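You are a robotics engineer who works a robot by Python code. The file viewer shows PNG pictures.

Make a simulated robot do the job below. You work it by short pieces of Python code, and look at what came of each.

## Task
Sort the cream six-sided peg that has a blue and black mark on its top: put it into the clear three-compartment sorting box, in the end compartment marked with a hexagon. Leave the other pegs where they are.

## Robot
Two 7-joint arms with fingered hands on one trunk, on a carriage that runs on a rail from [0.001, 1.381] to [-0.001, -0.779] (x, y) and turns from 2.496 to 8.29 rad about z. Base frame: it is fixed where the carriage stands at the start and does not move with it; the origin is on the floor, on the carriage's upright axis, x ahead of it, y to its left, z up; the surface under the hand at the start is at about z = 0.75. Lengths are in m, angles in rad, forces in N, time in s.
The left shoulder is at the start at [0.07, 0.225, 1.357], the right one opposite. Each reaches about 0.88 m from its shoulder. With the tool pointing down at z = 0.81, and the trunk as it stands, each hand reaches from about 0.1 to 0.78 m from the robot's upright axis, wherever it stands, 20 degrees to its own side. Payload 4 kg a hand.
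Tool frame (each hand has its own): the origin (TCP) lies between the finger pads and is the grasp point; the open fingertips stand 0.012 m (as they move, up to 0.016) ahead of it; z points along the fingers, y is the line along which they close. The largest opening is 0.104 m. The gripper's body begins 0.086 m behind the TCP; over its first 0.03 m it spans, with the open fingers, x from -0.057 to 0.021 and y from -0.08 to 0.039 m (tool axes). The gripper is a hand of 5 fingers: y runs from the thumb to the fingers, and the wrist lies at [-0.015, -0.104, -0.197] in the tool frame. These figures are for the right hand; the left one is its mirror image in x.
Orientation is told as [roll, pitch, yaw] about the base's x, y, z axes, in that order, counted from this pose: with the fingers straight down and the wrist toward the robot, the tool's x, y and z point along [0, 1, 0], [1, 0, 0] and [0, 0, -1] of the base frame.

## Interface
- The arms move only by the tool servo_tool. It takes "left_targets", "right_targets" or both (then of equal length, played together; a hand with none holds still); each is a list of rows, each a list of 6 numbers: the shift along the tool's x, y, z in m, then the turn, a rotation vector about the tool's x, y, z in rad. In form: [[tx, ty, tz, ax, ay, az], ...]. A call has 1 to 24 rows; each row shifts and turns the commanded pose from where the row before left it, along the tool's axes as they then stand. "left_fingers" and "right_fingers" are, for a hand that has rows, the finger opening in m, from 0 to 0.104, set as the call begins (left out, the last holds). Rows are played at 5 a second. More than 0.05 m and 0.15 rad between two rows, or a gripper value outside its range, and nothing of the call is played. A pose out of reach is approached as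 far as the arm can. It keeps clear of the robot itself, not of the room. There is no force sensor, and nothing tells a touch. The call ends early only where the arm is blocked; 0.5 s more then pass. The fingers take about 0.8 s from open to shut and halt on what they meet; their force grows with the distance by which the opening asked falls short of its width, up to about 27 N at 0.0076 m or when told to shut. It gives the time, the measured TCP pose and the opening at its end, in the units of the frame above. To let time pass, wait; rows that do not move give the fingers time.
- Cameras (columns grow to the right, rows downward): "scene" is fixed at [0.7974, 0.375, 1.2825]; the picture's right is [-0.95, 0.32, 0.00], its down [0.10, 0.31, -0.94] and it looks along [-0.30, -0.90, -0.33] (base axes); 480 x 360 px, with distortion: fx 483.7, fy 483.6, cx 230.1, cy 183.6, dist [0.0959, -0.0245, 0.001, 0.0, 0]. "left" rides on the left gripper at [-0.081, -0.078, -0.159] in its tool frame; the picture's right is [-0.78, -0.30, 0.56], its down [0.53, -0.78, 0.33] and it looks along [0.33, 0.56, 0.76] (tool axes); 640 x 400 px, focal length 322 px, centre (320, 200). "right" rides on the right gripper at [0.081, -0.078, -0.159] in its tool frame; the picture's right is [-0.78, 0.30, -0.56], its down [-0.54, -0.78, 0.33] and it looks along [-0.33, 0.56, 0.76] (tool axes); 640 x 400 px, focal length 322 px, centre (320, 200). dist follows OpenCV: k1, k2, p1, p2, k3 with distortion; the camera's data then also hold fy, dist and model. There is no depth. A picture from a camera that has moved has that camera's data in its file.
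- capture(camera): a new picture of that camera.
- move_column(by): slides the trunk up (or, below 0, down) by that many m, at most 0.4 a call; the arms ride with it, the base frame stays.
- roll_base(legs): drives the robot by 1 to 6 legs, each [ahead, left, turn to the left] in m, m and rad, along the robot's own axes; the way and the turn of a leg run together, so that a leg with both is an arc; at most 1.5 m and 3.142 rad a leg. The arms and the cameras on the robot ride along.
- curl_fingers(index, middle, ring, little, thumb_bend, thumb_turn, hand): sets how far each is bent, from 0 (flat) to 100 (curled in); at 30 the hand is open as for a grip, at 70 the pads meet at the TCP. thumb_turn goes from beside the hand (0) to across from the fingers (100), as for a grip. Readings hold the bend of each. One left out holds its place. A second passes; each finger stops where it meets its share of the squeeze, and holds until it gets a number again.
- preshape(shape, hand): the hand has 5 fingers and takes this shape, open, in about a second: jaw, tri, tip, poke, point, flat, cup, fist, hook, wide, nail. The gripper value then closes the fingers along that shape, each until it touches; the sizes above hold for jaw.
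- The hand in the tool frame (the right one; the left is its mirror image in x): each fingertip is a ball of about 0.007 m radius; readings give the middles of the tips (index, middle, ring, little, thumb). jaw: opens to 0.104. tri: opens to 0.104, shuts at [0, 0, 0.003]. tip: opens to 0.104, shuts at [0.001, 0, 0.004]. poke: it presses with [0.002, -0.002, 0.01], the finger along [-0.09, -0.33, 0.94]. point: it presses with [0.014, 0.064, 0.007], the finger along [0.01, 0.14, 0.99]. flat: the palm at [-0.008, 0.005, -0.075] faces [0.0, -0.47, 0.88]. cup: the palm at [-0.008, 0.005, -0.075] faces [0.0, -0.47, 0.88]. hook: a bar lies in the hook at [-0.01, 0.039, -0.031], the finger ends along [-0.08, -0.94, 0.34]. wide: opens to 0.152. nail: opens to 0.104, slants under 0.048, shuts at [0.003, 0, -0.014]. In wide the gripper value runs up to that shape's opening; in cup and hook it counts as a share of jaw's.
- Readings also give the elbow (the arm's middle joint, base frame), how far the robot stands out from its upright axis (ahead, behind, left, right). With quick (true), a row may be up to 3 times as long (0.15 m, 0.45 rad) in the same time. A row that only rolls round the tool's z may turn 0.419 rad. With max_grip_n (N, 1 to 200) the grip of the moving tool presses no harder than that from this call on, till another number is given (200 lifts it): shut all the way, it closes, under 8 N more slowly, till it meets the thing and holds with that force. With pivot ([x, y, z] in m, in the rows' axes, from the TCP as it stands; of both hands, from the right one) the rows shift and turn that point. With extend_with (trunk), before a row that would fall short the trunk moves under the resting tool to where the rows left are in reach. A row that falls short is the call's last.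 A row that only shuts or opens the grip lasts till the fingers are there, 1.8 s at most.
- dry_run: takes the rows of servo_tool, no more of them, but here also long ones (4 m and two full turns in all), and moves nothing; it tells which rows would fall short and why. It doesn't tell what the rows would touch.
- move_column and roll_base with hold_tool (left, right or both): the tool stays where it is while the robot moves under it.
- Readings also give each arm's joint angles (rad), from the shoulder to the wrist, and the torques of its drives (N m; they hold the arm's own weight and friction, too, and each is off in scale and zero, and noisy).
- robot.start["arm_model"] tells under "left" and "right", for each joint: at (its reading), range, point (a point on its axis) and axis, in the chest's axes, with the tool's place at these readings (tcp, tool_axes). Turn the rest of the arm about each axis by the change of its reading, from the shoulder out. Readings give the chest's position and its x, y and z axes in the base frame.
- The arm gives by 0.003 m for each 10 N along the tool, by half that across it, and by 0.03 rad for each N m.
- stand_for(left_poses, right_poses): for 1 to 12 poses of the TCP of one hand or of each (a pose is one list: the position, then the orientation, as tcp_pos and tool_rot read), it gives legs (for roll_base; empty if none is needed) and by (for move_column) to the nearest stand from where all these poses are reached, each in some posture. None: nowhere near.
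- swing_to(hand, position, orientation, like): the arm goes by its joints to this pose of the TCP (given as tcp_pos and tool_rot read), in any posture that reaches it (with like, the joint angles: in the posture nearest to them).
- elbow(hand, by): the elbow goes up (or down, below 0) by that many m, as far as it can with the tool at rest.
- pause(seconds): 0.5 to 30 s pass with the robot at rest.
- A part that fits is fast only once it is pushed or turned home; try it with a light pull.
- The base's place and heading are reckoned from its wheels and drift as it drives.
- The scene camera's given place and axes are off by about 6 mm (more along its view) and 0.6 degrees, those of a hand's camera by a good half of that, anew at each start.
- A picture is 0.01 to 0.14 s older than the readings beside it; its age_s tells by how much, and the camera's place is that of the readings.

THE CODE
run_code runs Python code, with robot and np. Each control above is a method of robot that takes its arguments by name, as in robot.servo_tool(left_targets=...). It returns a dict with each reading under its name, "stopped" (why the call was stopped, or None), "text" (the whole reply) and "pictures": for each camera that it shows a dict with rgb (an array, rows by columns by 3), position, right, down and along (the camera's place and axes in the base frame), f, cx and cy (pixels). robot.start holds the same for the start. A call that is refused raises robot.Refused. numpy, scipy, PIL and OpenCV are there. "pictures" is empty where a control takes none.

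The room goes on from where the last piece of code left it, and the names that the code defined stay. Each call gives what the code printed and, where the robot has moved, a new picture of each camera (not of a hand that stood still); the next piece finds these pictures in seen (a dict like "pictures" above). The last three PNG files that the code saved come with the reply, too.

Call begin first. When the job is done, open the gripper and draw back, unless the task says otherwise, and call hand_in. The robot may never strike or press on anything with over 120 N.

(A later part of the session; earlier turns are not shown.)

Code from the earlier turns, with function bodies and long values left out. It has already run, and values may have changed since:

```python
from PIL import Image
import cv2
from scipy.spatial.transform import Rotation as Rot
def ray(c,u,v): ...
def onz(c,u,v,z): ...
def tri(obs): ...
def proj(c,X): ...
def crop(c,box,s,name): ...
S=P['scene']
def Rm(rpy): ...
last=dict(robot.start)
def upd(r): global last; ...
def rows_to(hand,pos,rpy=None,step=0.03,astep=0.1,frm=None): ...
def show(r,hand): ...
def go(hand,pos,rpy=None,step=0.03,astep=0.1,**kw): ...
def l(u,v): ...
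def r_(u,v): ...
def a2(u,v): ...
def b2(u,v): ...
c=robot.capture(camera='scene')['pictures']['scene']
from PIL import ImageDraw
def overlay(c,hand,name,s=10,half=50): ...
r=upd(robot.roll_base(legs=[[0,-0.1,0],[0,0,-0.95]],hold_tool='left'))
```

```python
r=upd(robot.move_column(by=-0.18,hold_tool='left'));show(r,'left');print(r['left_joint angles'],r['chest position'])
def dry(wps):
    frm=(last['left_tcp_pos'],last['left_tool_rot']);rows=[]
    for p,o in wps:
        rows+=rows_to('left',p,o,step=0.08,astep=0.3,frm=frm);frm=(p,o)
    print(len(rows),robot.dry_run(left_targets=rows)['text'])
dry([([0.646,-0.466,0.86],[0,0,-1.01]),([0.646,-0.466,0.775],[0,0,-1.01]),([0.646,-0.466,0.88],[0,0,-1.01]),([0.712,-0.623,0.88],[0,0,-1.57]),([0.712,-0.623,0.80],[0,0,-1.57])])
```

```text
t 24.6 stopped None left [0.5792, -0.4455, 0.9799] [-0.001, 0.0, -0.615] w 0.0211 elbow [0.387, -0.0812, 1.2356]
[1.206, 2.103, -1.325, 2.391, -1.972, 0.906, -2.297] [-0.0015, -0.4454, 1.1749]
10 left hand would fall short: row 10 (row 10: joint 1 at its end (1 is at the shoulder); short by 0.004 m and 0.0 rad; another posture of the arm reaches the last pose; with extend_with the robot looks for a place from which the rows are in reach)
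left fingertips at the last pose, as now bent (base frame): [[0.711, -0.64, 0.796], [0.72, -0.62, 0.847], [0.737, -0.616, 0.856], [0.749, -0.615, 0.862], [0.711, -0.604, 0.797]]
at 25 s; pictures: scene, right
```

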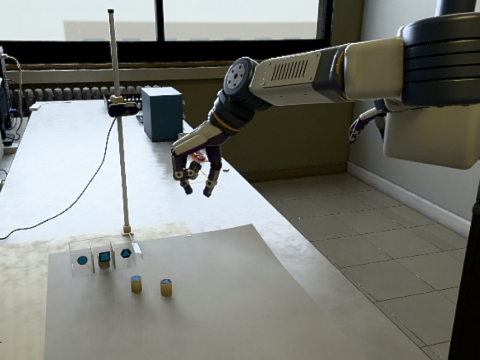

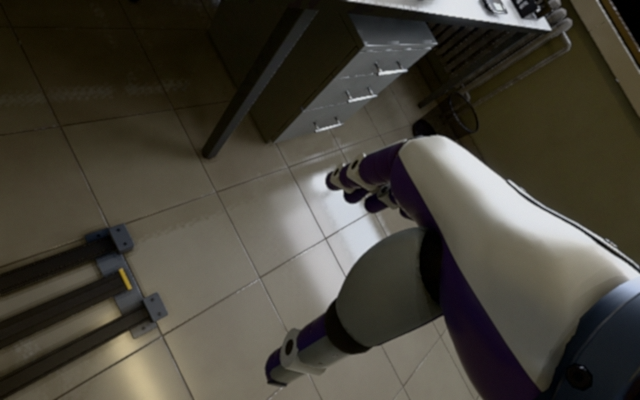

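```python
r=upd(robot.elbow(hand='left',by=-0.1));show(r,'left');print(r['left_joint angles'],r['chest position'])
W=[([0.646,-0.466,0.86],[0,0,-1.01]),([0.646,-0.466,0.775],[0,0,-1.01]),([0.646,-0.466,0.88],[0,0,-1.01]),([0.712,-0.623,0.88],[0,0,-1.57]),([0.712,-0.623,0.80],[0,0,-1.57])]
dry(W)
```

```text
t 26.0 stopped None left [0.5793, -0.4455, 0.9794] [-0.001, 0.0, -0.615] w 0.0211 elbow [0.3903, -0.0764, 1.1328]
[1.831, 2.087, -1.724, 2.391, -2.002, 1.203, -2.447] [-0.0013, -0.4452, 1.1747]
10 left hand would fall short: row 10 (row 10: joint 1 at its end (1 is at the shoulder); short by 0.003 m and 0.0 rad; another posture of the arm reaches the last pose; with extend_with the robot looks for a place from which the rows are in reach)
left fingertips at the last pose, as now bent (base frame): [[0.711, -0.64, 0.796], [0.72, -0.62, 0.847], [0.736, -0.616, 0.856], [0.748, -0.615, 0.862], [0.711, -0.604, 0.797]]
at 26 s; pictures: scene
```

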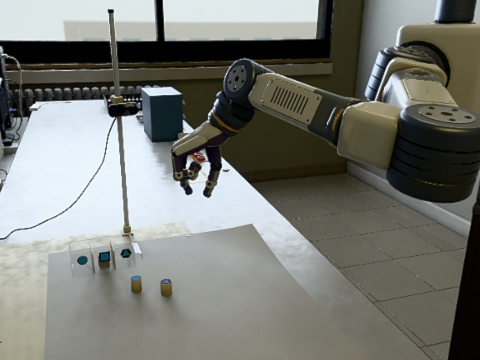

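```python
r=upd(robot.move_column(by=-0.08,hold_tool='left'));show(r,'left');print(r['left_joint angles'],r['chest position'])
dry(W)
print(robot.stand_for(left_poses=[p+o for p,o in W])['text'])
```

```text
t 27.8 stopped None left [0.5801, -0.4443, 0.9807] [-0.001, 0.0, -0.615] w 0.0211 elbow [0.4102, -0.0885, 1.0576]
[1.901, 2.011, -1.477, 2.353, -1.791, 1.438, -2.487] [-0.0011, -0.4448, 1.0967]
10 left hand would fall short: row 2, 6, 7, 8, 9, 10 (row 2: joint 7 at its end (1 is at the shoulder); short by 0.009 m and 0.017 rad; another posture of the arm reaches the last pose; with extend_with the robot looks for a place from which the rows are in reach)
left fingertips at the last pose, as now bent (base frame): [[0.71, -0.641, 0.795], [0.72, -0.621, 0.846], [0.736, -0.617, 0.855], [0.748, -0.616, 0.861], [0.71, -0.605, 0.796]]
legs: []
by: 0.0
at 28 s; pictures: scene, right
```

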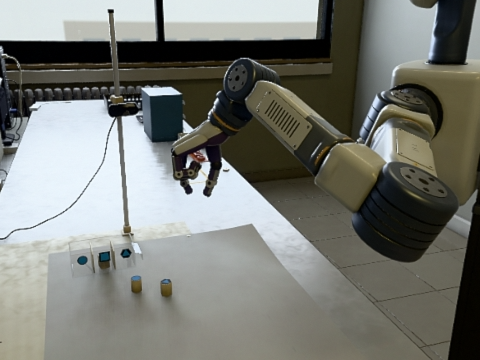

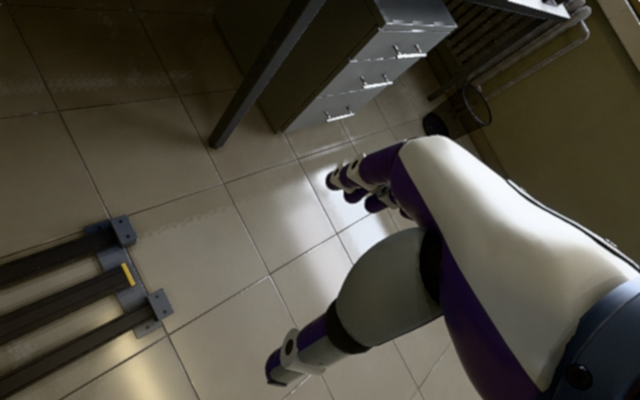

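```python
from scipy.optimize import least_squares
AM=robot.start['arm_model']['left']
at=np.array(AM['at']);rng=np.array(AM['range']);pts=np.array(AM['point']);axs=np.array(AM['axis'])
def fk(q):
    R=np.eye(3);t=np.zeros(3);el=None
    for i in range(7):
        if i==3: el=R@pts[3]+t
        Ri=Rot.from_rotvec(axs[i]*(q[i]-at[i])).as_matrix()
        t=R@(pts[i]-Ri@pts[i])+t;R=R@Ri
    return R@np.array(AM['tcp'])+t,R@np.array(AM['tool_axes']).T,el
def ik(p,o,cy,h,cz,q0):
    C=Rot.from_euler('z',h).as_matrix();pc=C.T@(np.array(p)-[0,cy,cz]);Rc=C.T@Rm(o)
    def f(q):
        a,b,e=fk(q);m=np.minimum(q-rng[:,0],rng[:,1]-q)
        return np.r_[(a-pc)*100,Rot.from_matrix(b.T@Rc).as_rotvec()*30,np.maximum(0,0.6-m)*0.5,(q-q0)*0.02]
    s=least_squares(f,np.clip(q0,rng[:,0]+1e-3,rng[:,1]-1e-3),bounds=(rng[:,0],rng[:,1]),max_nfev=60)
    q=s.x;a,b,e=fk(q)
    return q,np.linalg.norm(a-pc),np.minimum(q-rng[:,0],rng[:,1]-q).min(),C@e+[0,cy,cz]
q0=np.array(last['left_joint angles'])
for cy,h,cz in [(-0.445,-0.953,1.097),(-0.445,-0.953,1.175),(-0.445,-0.953,1.25),(-0.6,-0.7,1.15),(-0.7,-0.7,1.15),(-0.7,-0.5,1.15),(-0.6,-0.953,1.15),(-0.6,-0.953,1.22)]:
    print(cy,h,cz)
    for p,o in [W[1],W[4]]:
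        q,e,m,el=ik(p,o,cy,h,cz,q0);print('  ',np.round(q,2),round(e,4),round(m,2),np.round(el,2))
```

```text
-0.445 -0.953 1.097
   [ 0.05  1.96 -0.86  1.97 -2.1   0.08 -2.4 ] 0.0 0.55 [ 0.49 -0.19  1.21]
   [ 2.08  1.26 -2.57  1.74 -1.8   0.38 -3.  ] 0.0468 0.0 [ 0.55 -0.27  1.14]
-0.445 -0.953 1.175
   [ 0.45  1.7  -1.24  1.85 -2.28  0.17 -2.42] 0.0 0.58 [ 0.5  -0.17  1.2 ]
   [ 1.84  1.18 -2.57  1.61 -1.83  0.15 -3.  ] 0.0385 0.0 [ 0.56 -0.3   1.2 ]
-0.445 -0.953 1.25
   [-0.5   1.46 -0.31  1.68 -2.37  0.17 -2.48] 0.0 0.49 [ 0.5  -0.17  1.2 ]
   [ 1.53  0.97 -2.57  1.09 -2.86 -0.49 -1.85] 0.0064 0.0 [ 0.56 -0.37  1.23]
-0.6 -0.7 1.15
   [-0.55  1.98 -0.48  1.75 -2.27 -0.23 -2.35] 0.0 0.59 [ 0.46 -0.28  1.25]
   [ 1.88  1.15 -2.57  1.71 -1.97  0.16 -3.  ] 0.0552 0.0 [ 0.51 -0.33  1.18]
-0.7 -0.7 1.15
   [-0.46  1.99 -0.79  1.61 -2.27 -0.52 -2.38] 0.0 0.57 [ 0.45 -0.38  1.26]
   [ 1.84  1.36 -2.57  1.73 -2.17  0.12 -3.  ] 0.0779 0.0 [ 0.47 -0.37  1.16]
-0.7 -0.5 1.15
   [-0.88  2.12 -0.25  1.56 -2.38 -0.45 -2.22] 0.0 0.27 [ 0.44 -0.35  1.25]
   [ 1.83  1.04 -2.57  1.68 -2.05  0.07 -3.  ] 0.0653 0.0 [ 0.47 -0.37  1.18]
-0.6 -0.953 1.15
   [ 0.32  1.96 -1.48  1.78 -2.28 -0.32 -2.42] 0.0 0.58 [ 0.47 -0.31  1.26]
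   [-0.83  2.15 -0.42  1.43 -2.44 -0.71 -2.22] 0.0 0.32 [ 0.54 -0.48  1.26]
-0.6 -0.953 1.22
   [ 0.73  1.79 -1.86  1.64 -2.33 -0.27 -2.48] 0.0 0.52 [ 0.47 -0.3   1.26]
   [-1.15  2.07 -0.16  1.3  -2.42 -0.68 -2.29] 0.0001 0.0 [ 0.56 -0.48  1.27]
at 28 s; pictures: none, as the robot has not moved
```

```python
import time
t0=time.time()
seeds=[np.array(s) for s in [[0.3,1.6,-1.2,1.5,-2.3,0,-2.3],[1.2,1.2,-1.8,1.2,-2.4,0,-2.2],[1.2,0.9,-1.6,1.0,1.0,0.3,-2.0],[0.3,1.6,-1.2,1.5,0.8,0,-2.3],[0.3,1.6,-1.2,1.5,-0.5,0,2.3]]]
for cy,h,cz in [(-0.445,-0.953,1.097),(-0.445,-0.953,1.175),(-0.445,-0.7,1.10),(-0.55,-0.953,1.10),(-0.55,-1.2,1.10),(-0.445,-1.2,1.12)]:
    print(cy,h,cz)
    for p,o in [W[4]]:
        res=[ik(p,o,cy,h,cz,s) for s in seeds[:3]]
        for q,e,m,el in res:
            if e<0.002: print('  ',np.round(q,2),round(e,4),round(m,2),np.round(el,2))
print(time.time()-t0)
```

```text
-0.445 -0.953 1.097
   [-0.93  2.4  -0.17  1.39 -2.48 -0.62 -1.9 ] 0.0 0.17 [ 0.54 -0.41  1.23]
   [ 1.28  1.32 -1.5   1.39  1.98 -0.83 -0.77] 0.0 0.88 [ 0.55 -0.26  1.07]
-0.445 -0.953 1.175
   [ 0.89  1.23 -1.19  1.28  1.94 -0.76 -0.87] 0.0 0.92 [ 0.54 -0.28  1.1 ]
-0.445 -0.7 1.1
   [ 1.23  0.88 -1.31  1.16  1.81 -0.98 -0.76] 0.0 1.03 [ 0.53 -0.27  1.03]
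-0.55 -0.953 1.1
   [-0.75  2.28 -0.42  1.48 -2.46 -0.7  -2.09] 0.0 0.29 [ 0.53 -0.45  1.24]
   [-0.75  2.28 -0.42  1.48 -2.46 -0.7  -2.09] 0.0 0.29 [ 0.53 -0.45  1.24]
   [ 1.25  1.56 -1.55  1.48  2.15 -0.83 -0.99] 0.0 0.71 [ 0.51 -0.3   1.09]
-0.55 -1.2 1.1
   [-0.41  2.16 -0.97  1.54 -2.33 -0.79 -2.27] 0.0 0.41 [ 0.54 -0.5   1.25]
   [-0.41  2.16 -0.97  1.54 -2.33 -0.79 -2.27] 0.0 0.41 [ 0.54 -0.5   1.25]
   [ 1.42  1.93 -1.8   1.54  2.26 -0.82 -1.13] 0.0 0.6 [ 0.5  -0.32  1.11]
-0.445 -1.2 1.12
   [-0.65  2.15 -0.58  1.48 -2.38 -0.62 -2.1 ] 0.0 0.41 [ 0.55 -0.44  1.25]
   [-0.65  2.15 -0.58  1.48 -2.38 -0.62 -2.1 ] 0.0 0.41 [ 0.55 -0.44  1.25]
   [ 1.21  1.69 -1.64  1.48  2.23 -0.68 -0.96] 0.0 0.63 [ 0.55 -0.29  1.13]
1.5622212886810303
at 28 s; pictures: none, as the robot has not moved
```

```python
for cz in [1.097,1.175]:
    q=np.array([0.89,1.23,-1.19,1.28,1.94,-0.76,-0.87])
    print(cz)
    for p,o in W[::-1]+[([0.63,-0.46,0.98],[0,0,-1.01])]:
        q,e,m,el=ik(p,o,-0.445,-0.953,cz,q);print('  ',p,np.round(q,2),round(e,4),round(m,2),np.round(el,2))
```

```text
1.097
   [0.712, -0.623, 0.8] [ 1.01  1.31 -1.15  1.39  1.88 -0.9  -0.74] 0.0 0.99 [ 0.54 -0.26  1.05]
   [0.712, -0.623, 0.88] [ 1.14  1.34 -1.1   1.43  1.83 -1.07 -0.64] 0.0 0.94 [ 0.54 -0.26  1.07]
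   [0.646, -0.466, 0.88] [ 1.13  1.95 -1.33  2.04  1.59 -0.7   0.07] 0.0 0.47 [ 0.43 -0.11  1.15]
   [0.646, -0.466, 0.775] [ 1.05  1.83 -1.57  1.97  1.35 -0.42  0.21] 0.0 0.55 [ 0.46 -0.13  1.13]
   [0.646, -0.466, 0.86] [ 1.13  1.93 -1.39  2.03  1.55 -0.65  0.09] 0.0 0.48 [ 0.44 -0.11  1.14]
   [0.63, -0.46, 0.98] [ 1.4   1.97 -1.2   2.07  1.69 -1.09  0.08] 0.0 0.44 [ 0.42 -0.1   1.12]
1.175
   [0.712, -0.623, 0.8] [ 0.89  1.23 -1.19  1.28  1.94 -0.76 -0.87] 0.0 0.92 [ 0.54 -0.28  1.1 ]
   [0.712, -0.623, 0.88] [ 1.01  1.31 -1.15  1.39  1.88 -0.9  -0.73] 0.0 0.99 [ 0.54 -0.26  1.13]
   [0.646, -0.466, 0.88] [ 1.    1.87 -1.46  2.    1.43 -0.46  0.17] 0.0 0.52 [ 0.45 -0.13  1.22]
   [0.646, -0.466, 0.775] [ 0.98  1.69 -1.72  1.85  1.02 -0.23  0.51] 0.0 0.67 [ 0.49 -0.16  1.18]
   [0.646, -0.466, 0.86] [ 1.04  1.84 -1.54  1.98  1.37 -0.43  0.2 ] 0.0 0.54 [ 0.46 -0.13  1.21]
   [0.63, -0.46, 0.98] [ 1.41  1.98 -1.46  2.1   1.56 -0.87  0.08] 0.0 0.41 [ 0.42 -0.09  1.2 ]
at 28 s; pictures: none, as the robot has not moved
```

```python
r=upd(robot.move_column(by=0.05));show(r,'left')
try:
    r=upd(robot.swing_to(hand='left',position=[0.62,-0.45,1.02],orientation=[0,0,-1.01],like=[1.41,1.98,-1.4,2.1,1.6,-0.95,0.08]));show(r,'left');print(r['left_joint angles'],r['chest position'])
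    dry(W)
except robot.Refused as e: print(e)
```

```text
t 29.0 stopped None left [0.5802, -0.4452, 1.0301] [-0.001, 0.001, -0.615] w 0.0211 elbow [0.4109, -0.0924, 1.1069]
t 34.1 stopped None left [0.6206, -0.4499, 1.0198] [0.002, -0.001, -1.012] w 0.0211 elbow [0.4074, -0.0854, 1.177]
[1.4, 2.021, -1.23, 2.11, 1.691, -1.045, 0.061] [-0.0007, -0.4452, 1.1467]
11 every row is in reach
left fingertips at the last pose, as now bent (base frame): [[0.711, -0.64, 0.796], [0.72, -0.62, 0.847], [0.736, -0.616, 0.856], [0.748, -0.615, 0.862], [0.711, -0.604, 0.797]]
at 34 s; pictures: scene, right, left
```

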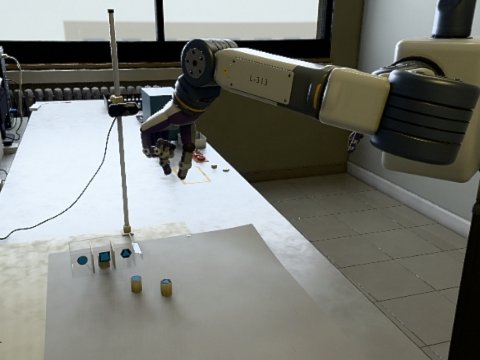

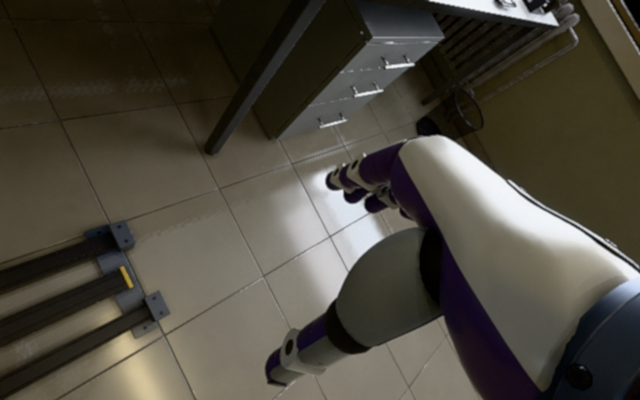

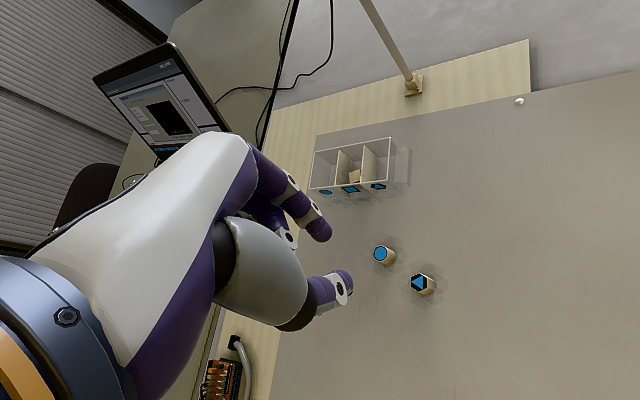

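```python
views=[]
def snap():
    c=robot.capture(camera='left')['pictures']['left'];views.append((c,np.array(last['left_tcp_pos']),np.array(last['left_tool_rot'])));return c
snap()
go('left',[0.712,-0.60,0.88],[0,0,-1.57]);upd(robot.pause(seconds=0.5));snap()
go('left',[0.70,-0.50,0.87],[0,0,-1.3]);upd(robot.pause(seconds=0.5));snap()
go('left',[0.646,-0.466,0.84],[0,0,-1.01],left_fingers=0.045);upd(robot.pause(seconds=0.5));snap()
for i,n in zip([1,2],'ab'): Image.fromarray(views[i][0]['rgb']).resize((1280,800),Image.BICUBIC).save(n+'.png')
```

```text
t 36.6 stopped None left [0.7106, -0.5987, 0.8792] [-0.003, -0.001, -1.569] w 0.0211 elbow [0.5358, -0.2407, 1.1226]
t 38.4 stopped None left [0.6995, -0.5021, 0.8703] [0.0, -0.004, -1.298] w 0.0211 elbow [0.4898, -0.159, 1.1514]
t 39.9 stopped None left [0.6462, -0.4633, 0.8399] [0.006, 0.0, -1.013] w 0.0456 elbow [0.4533, -0.1246, 1.1819]
at 40 s; pictures: scene, left, a.png, b.png
```

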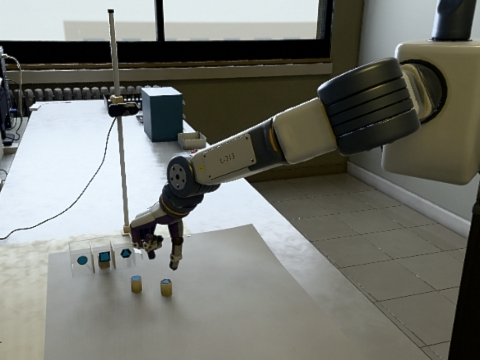

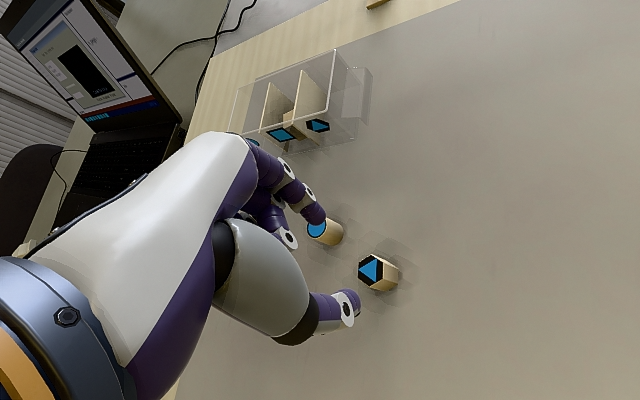

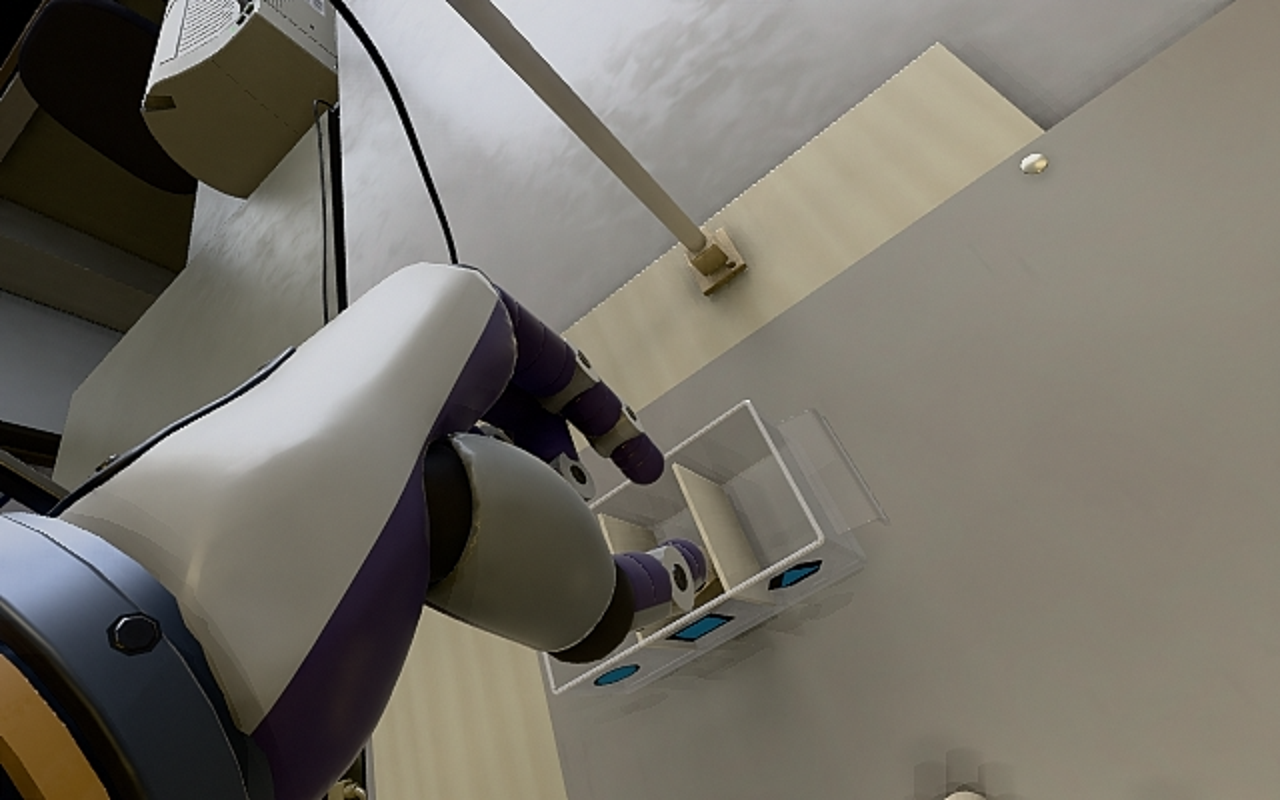

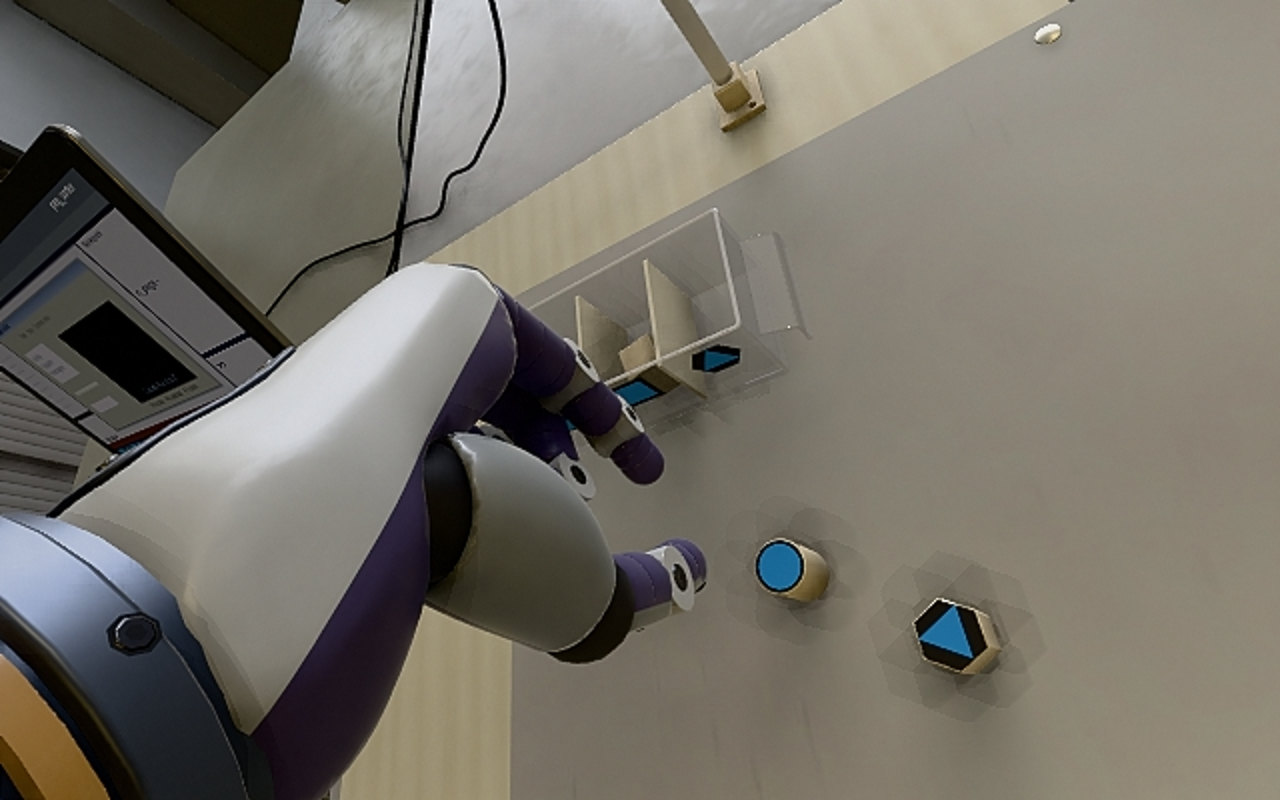

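```python
def montage(items,name):
    ims=[Image.fromarray(c['rgb']).crop(b).resize(((b[2]-b[0])*s,(b[3]-b[1])*s),Image.BICUBIC) for c,b,s in items]
    M=Image.new('RGB',(sum(i.width for i in ims),max(i.height for i in ims)));x=0
    for i in ims: M.paste(i,(x,0));x+=i.width
    M.save(name)
C=[v[0] for v in views]
montage([(C[0],(340,120,420,220),8),(C[1],(330,190,440,310),6)],'a.png')
montage([(C[2],(310,90,410,210),6),(C[3],(250,40,370,160),6)],'b.png')
montage([(C[3],(350,245,410,305),12),(C[2],(450,290,510,350),10)],'c.png')
def peg_center(c,u,v,rad=22):
    g=c['rgb'].astype(int);u0,v0=int(u),int(v);sub=g[v0-rad:v0+rad,u0-rad:u0+rad]
    m=((sub[...,2]-sub[...,0]>40)|(sub.sum(-1)<150)).astype(np.uint8)
    n,lab=cv2.connectedComponents(cv2.morphologyEx(m,cv2.MORPH_CLOSE,np.ones((3,3))));k=lab[rad,rad]
    ys,xs=np.nonzero(lab==k);return xs.mean()+u0-rad+.5,ys.mean()+v0-rad+.5
hx=[(C[0],)+peg_center(C[0],419,283),(C[2],)+peg_center(C[2],475,317),(C[3],)+peg_center(C[3],370,270)]
print([h[1:] for h in hx],tri(hx))
```

```text
[(np.float64(419.00678733031674), np.float64(282.63574660633486)), (np.float64(475.32796892341844), np.float64(318.3324084350721)), (np.float64(370.69554030874787), np.float64(270.7658662092624))] (array([ 0.64045018, -0.46658176,  0.78853933]), [0.0008, 0.0004, 0.0005])
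at 40 s; pictures: a.png, b.png, c.png
```

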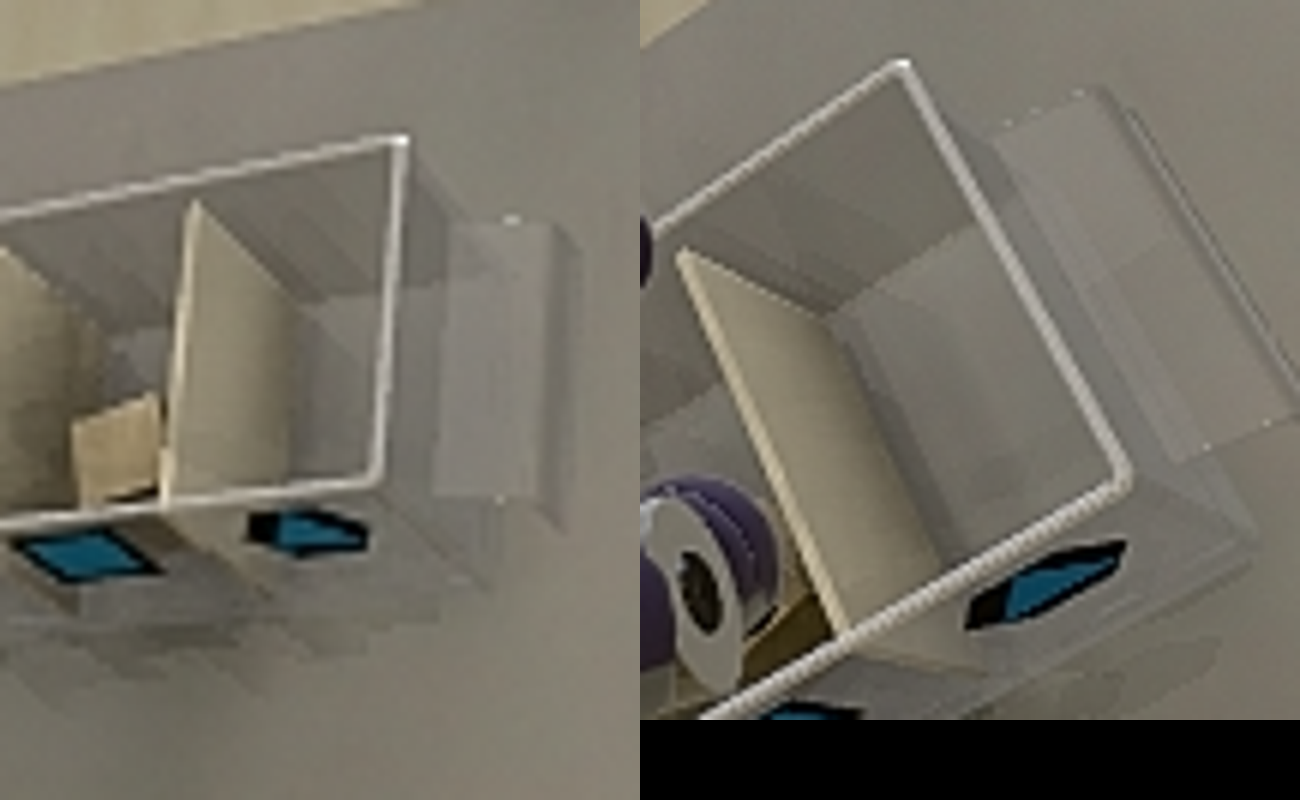

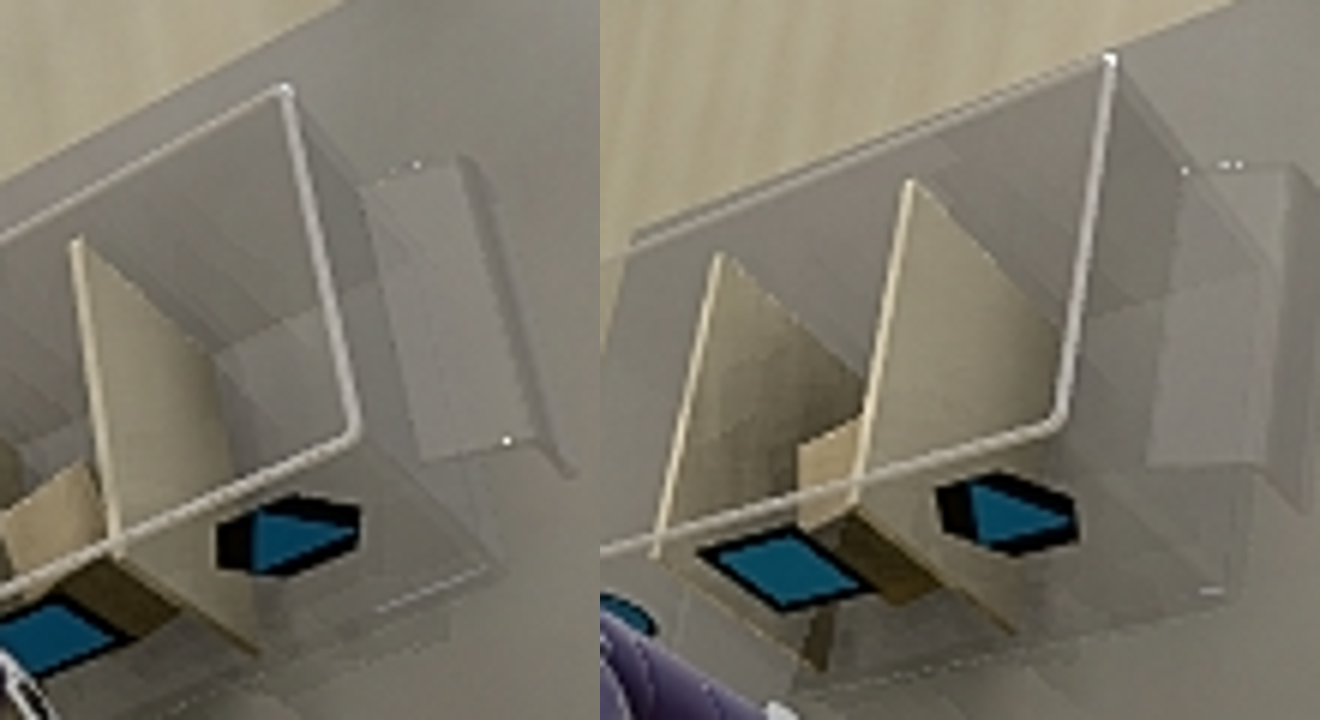

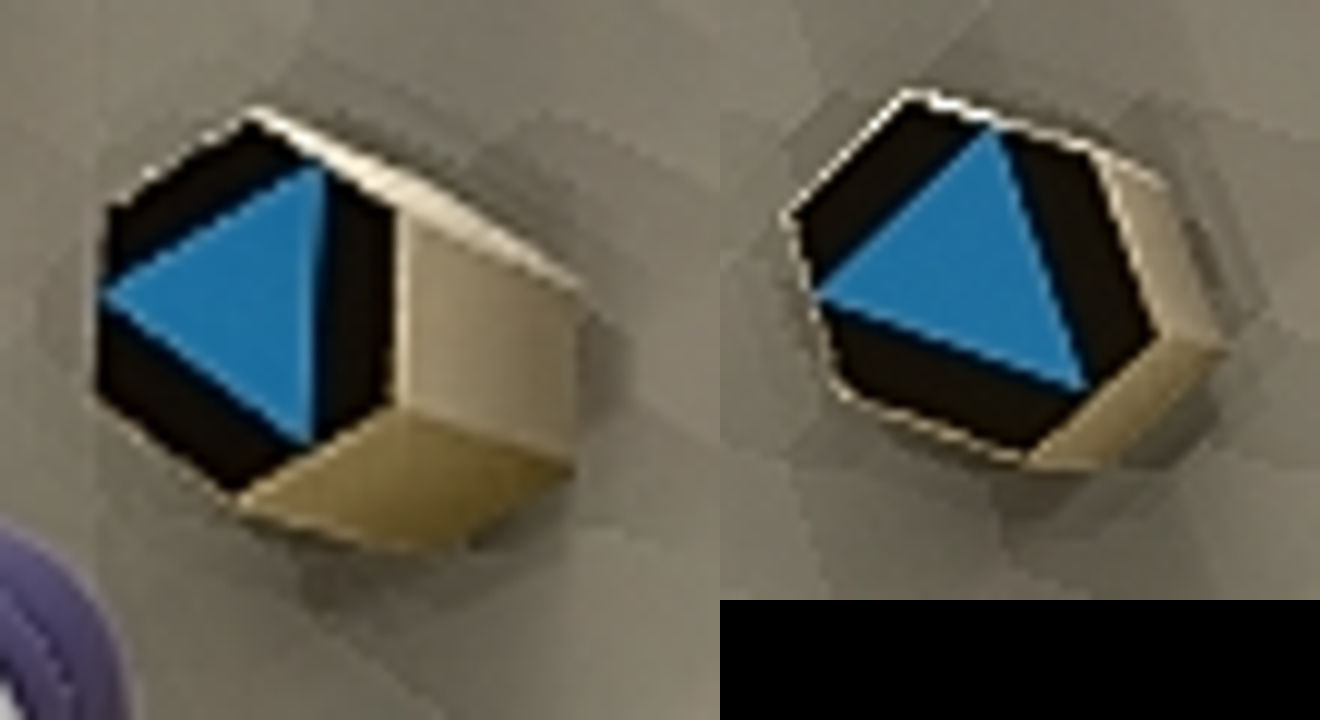

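```python
f0=lambda u,v:(C[0],340+u/8,120+v/8)
f1=lambda u,v:(C[1],330+(u-640)/6,190+v/6)
f2=lambda u,v:(C[2],310+u/6,90+v/6)
f3=lambda u,v:(C[3],250+(u-600)/6,40+v/6)
OB=dict(A=[f0(376,481),f1(1127,480),f2(355,435),f3(1061,424)],B=[f0(401,141),f1(902,66),f2(286,91),f3(1110,61)],
 dm=[f0(194,203),f1(683,255),f2(77,242),f3(909,183)],dp=[f2(117,555),f3(854,503)],dpb=[f0(275,600),f1(985,670),f2(260,655),f3(1017,636)],dmb=[f0(300,305),f1(830,317),f2(213,357)],hex=hx,
 pb=[(C[3],350+578/12,245+468/12),(C[2],450+(1228-720)/10,290+352/10)])
for k,o in OB.items(): X,e=tri(o);print(k,np.round(X,4),e)
hv=[(250,112),(398,210),(395,408),(236,498),(95,395),(105,205)]
H=np.array([onz(C[3],350+u/12,245+v/12,0.7885) for u,v in hv]);c=H.mean(0);print(c)
for h in H: d=h-c;print(np.round(np.linalg.norm(d),4),np.degrees(np.arctan2(d[1],d[0])))
def tips_overlay(c,name,box=(270,170,400,330),s=7,extra=[]):
    p=np.array(last['left_tcp_pos']);R=Rm(last['left_tool_rot'])
    im=Image.fromarray(c['rgb']).crop(box).resize(((box[2]-box[0])*s,(box[3]-box[1])*s),Image.BICUBIC);d=ImageDraw.Draw(im)
    for t in [last['left_fingertips'][0],last['left_fingertips'][4]]:
        X=p+R@np.array(t);q=(proj(c,X)-box[:2])*s;k=0.007/((X-c['position'])@c['along'])*c['f']*s
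        d.ellipse([q[0]-k,q[1]-k,q[0]+k,q[1]+k],outline=(255,0,0))
    for X in extra:
        q=(proj(c,X)-box[:2])*s;d.ellipse([q[0]-3,q[1]-3,q[0]+3,q[1]+3],fill=(0,255,0))
    im.save(name)
tips_overlay(C[3],'a.png');print(last['left_fingertips'],last['left_tcp_pos'],last['left_tool_rot'])
```

```text
A [ 0.6812 -0.5891  0.8178] [0.0014, 0.0013, 0.0007, 0.0008]
B [ 0.6834 -0.6515  0.8177] [0.0017, 0.0014, 0.0004, 0.0006]
dm [ 0.7258 -0.6494  0.8107] [0.0022, 0.0017, 0.0004, 0.0006]
dp [ 0.7264 -0.5919  0.8073] [0.0002, 0.0002]
dpb [ 0.724  -0.5901  0.766 ] [0.0012, 0.0016, 0.0007, 0.0007]
dmb [ 0.7217 -0.646   0.7742] [0.0017, 0.0016, 0.0013]
hex [ 0.6405 -0.4666  0.7885] [0.0008, 0.0004, 0.0005]
pb [ 0.6296 -0.462   0.7624] [0.0001, 0.0001]
[ 0.64028971 -0.46713918  0.7885    ]
0.0113 -84.89130305302113
0.0109 -146.14368694453407
0.0113 153.24205233091914
0.0111 94.35261824150557
0.011 34.35005971063006
0.0112 -27.01633474275647
[[0.001, 0.0306, 0.0037], [0.0086, -0.0032, -0.0461], [0.0249, -0.007, -0.0568], [0.0373, -0.0079, -0.0619], [-0.0002, -0.0303, 0.0029]] [0.6464, -0.4634, 0.8397] [0.004, 0.002, -1.013]
at 40 s; pictures: a.png
```

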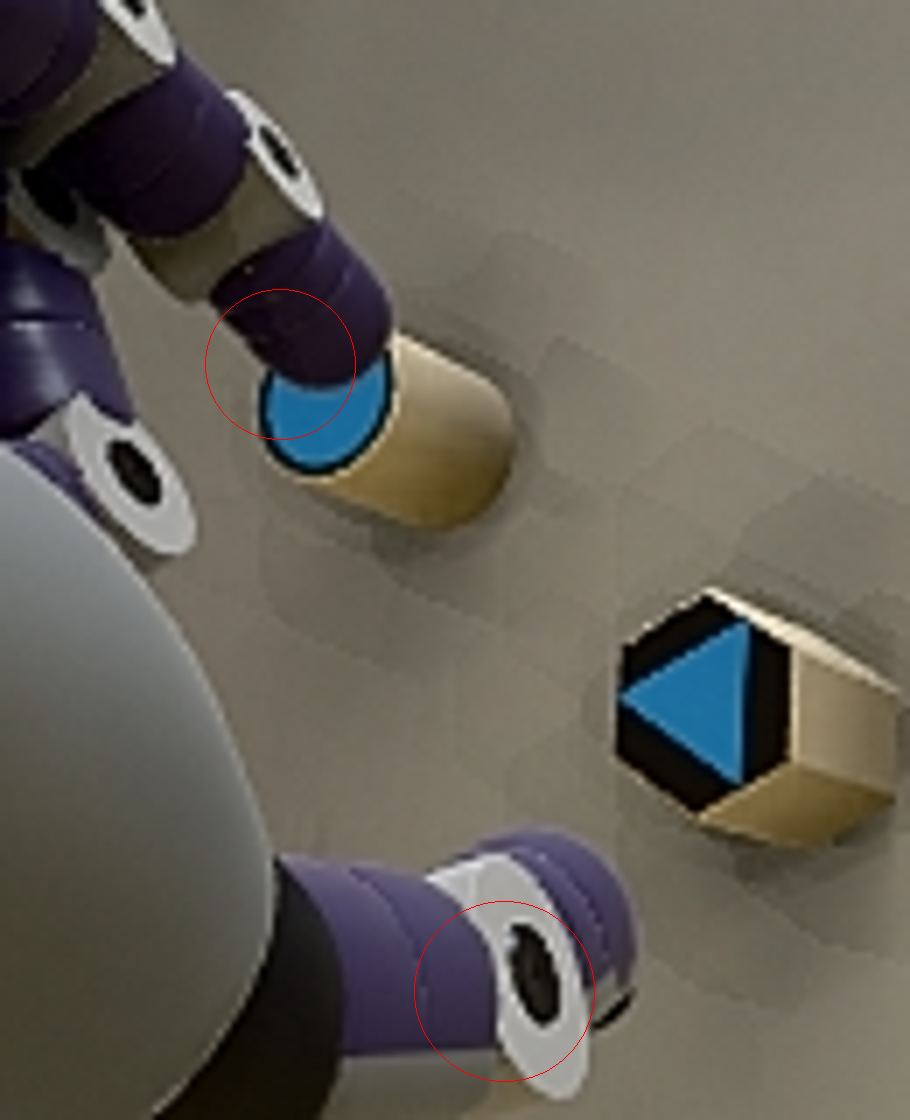

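```python
OB['tack']=[(C[0],519,101.5),(C[1],517,81.5),(C[2],524,16.5)]
OB['round']=[(C[0],)+peg_center(C[0],380,254,16),(C[2],)+peg_center(C[2],390,283,18)]
names=[k for k in OB if k not in('dmb',)]
tipobs=[(3,[0.001,0.0306,0.0037],(315.4,214.6)),(3,[-0.0002,-0.0303,0.0029],(348.3,301)),(2,[-0.0004,0.017,0.0041],(320.8,230.8)),(2,[-0.0005,-0.0191,0.0028],(341,282.3))]
def corr(c,x):
    B=np.array([c['right'],c['down'],c['along']]).T
    B2=B@Rot.from_rotvec(x[3:6]).as_matrix()
    d=dict(c);d['position']=c['position']+B@x[:3];d['right'],d['down'],d['along']=B2.T;return d
def res(x):
    out=list(x[:3]/0.004)+list(x[3:6]/0.007)
    for i,k in enumerate(names):
        X=x[6+3*i:9+3*i]
        for c,u,v in OB[k]: out+=list((proj(corr(c,x),X)-[u,v])/0.8)
    for i,t,uv in tipobs:
        c,p,o=views[i];out+=list((proj(corr(c,x),p+Rm(o)@np.array(t))-uv)/1.5)
    return np.array(out)
x0=np.r_[np.zeros(6),np.concatenate([tri(OB[k])[0] for k in names])]
s=least_squares(res,x0,x_scale=0.001);XC=s.x[:6];print(np.round(XC,4),np.sqrt(np.mean(s.fun**2)),np.round(s.fun[-8:],1))
PT={k:s.x[6+3*i:9+3*i] for i,k in enumerate(names)}
for k in names: print(k,np.round(PT[k],4))
```

```text
[-0.0027  0.005  -0.0007  0.0022  0.0029  0.006 ] 0.5465025410932299 [-1.3  0.3 -1.1  1.1  1.8 -1.   0.8 -0.6]
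A [ 0.6853 -0.587   0.8137]
B [ 0.6868 -0.6502  0.8138]
dm [ 0.7295 -0.6476  0.8074]
dp [ 0.7311 -0.5904  0.8035]
dpb [ 0.7289 -0.5885  0.7607]
hex [ 0.6442 -0.4621  0.7839]
pb [ 0.6335 -0.4573  0.7573]
tack [ 0.5379 -0.703   0.7629]
round [ 0.6975 -0.4947  0.7857]
at 40 s; pictures: none, as the robot has not moved
```

```python
def settle(p,o,n=2,**kw):
    for i in range(n):
        r=go('left',p,o,step=0.01,**kw)
        if r['stopped'] or np.linalg.norm(np.array(r['left_tcp_pos'])-p)<0.0008: break
    return r
r=settle([0.6442,-0.4621,0.800],[0,0,-0.975])
c=corr(robot.capture(camera='left')['pictures']['left'],XC)
p=np.array(last['left_tcp_pos'])
tips_overlay(c,'a.png',extra=[PT['hex'],[p[0],p[1],0.784]])
crop(robot.capture(camera='scene')['pictures']['scene'],(110,230,210,310),10,'b.png')
```

```text
t 42.1 stopped None left [0.6447, -0.4624, 0.8018] [-0.006, -0.003, -0.978] w 0.0456 elbow [0.4655, -0.1336, 1.1723]
t 42.6 stopped None left [0.6445, -0.4636, 0.7992] [0.001, 0.003, -0.975] w 0.0456 elbow [0.4657, -0.134, 1.1707]
at 43 s; pictures: scene, left, a.png, b.png
```

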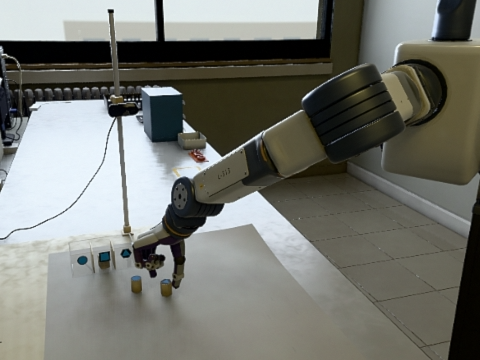

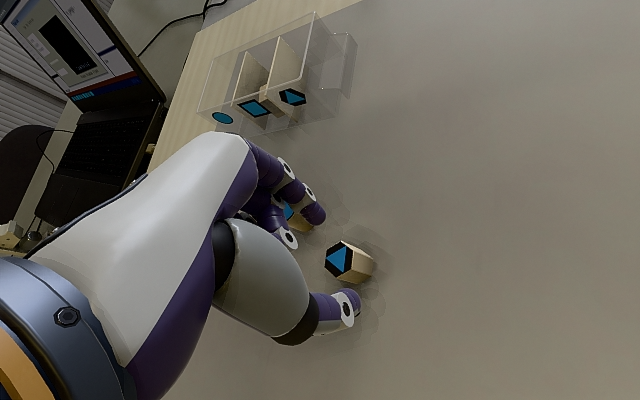

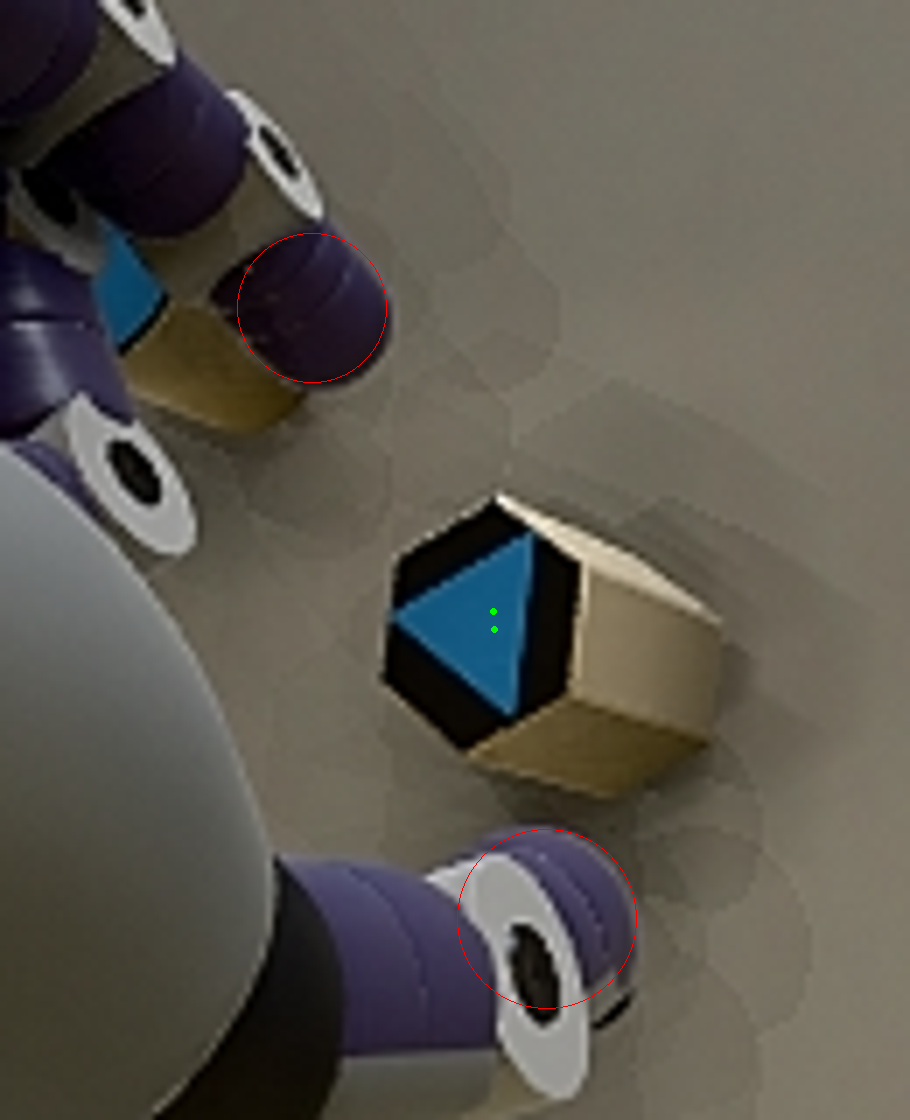

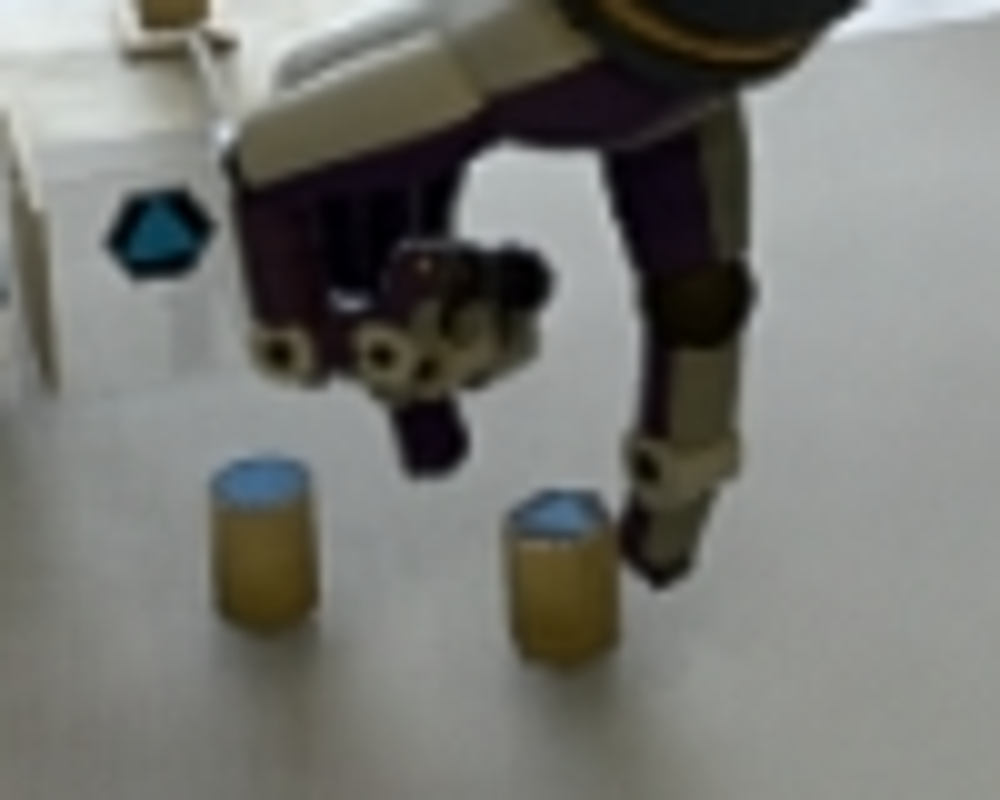

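```python
cs=seen['scene'];cl=corr(seen['left'],XC)
p=np.array(last['left_tcp_pos']);R=Rm(last['left_tool_rot'])
T=[p+R@np.array(last['left_fingertips'][i]) for i in (0,4)]
obs=[np.array([110+43.2,230+44.0]),np.array([110+65.5,230+54.8])]
offs=[proj(cs,t)-o for t,o in zip(T,obs)];print(offs,T);off=np.mean(offs,0)
uv=np.array([110+56.0,230+51.5])+off
pc=peg_center(cl,339,259,26);print(pc)
print(tri([(cs,*uv),(cl,*pc)]))
```

```text
[array([ 4.74940089, -3.0941262 ]), array([ 5.21908502, -5.05209209])] [array([ 0.6624962 , -0.48835513,  0.79540922]), array([ 0.62732866, -0.43862415,  0.79639071])]
(np.float64(338.7906815020862), np.float64(259.4582753824757))
(array([ 0.64146805, -0.46152463,  0.79121741]), [0.0005, 0.0005])
at 43 s; pictures: none, as the robot has not moved
```

```python
PG=onz(cl,*pc,0.788);print(PG)
r=go('left',[PG[0],PG[1],0.782],[0,0,-0.975],step=0.006)
r=upd(robot.servo_tool(left_targets=[[0]*6]*3,left_fingers=0.032));show(r,'left');print(r['left_fingertips'])
c=corr(robot.capture(camera='left')['pictures']['left'],XC)
p=np.array(last['left_tcp_pos'])
tips_overlay(c,'a.png',extra=[[p[0],p[1],0.788]])
crop(robot.capture(camera='scene')['pictures']['scene'],(110,230,210,310),10,'b.png')
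```

```text
[ 0.64300098 -0.46169939  0.788     ]
t 43.7 stopped None left [0.6435, -0.4605, 0.7828] [0.001, 0.003, -0.975] w 0.0456 elbow [0.4693, -0.1406, 1.1681]
t 45.0 stopped None left [0.6435, -0.4604, 0.7831] [0.001, 0.003, -0.975] w 0.0296 elbow [0.4693, -0.1406, 1.1681]
[[-0.0001, 0.0227, 0.0036], [0.0089, -0.0035, -0.047], [0.0243, -0.0076, -0.0553], [0.0363, -0.0081, -0.0612], [0.0008, -0.0242, 0.0023]]
at 45 s; pictures: scene, left, a.png, b.png
```

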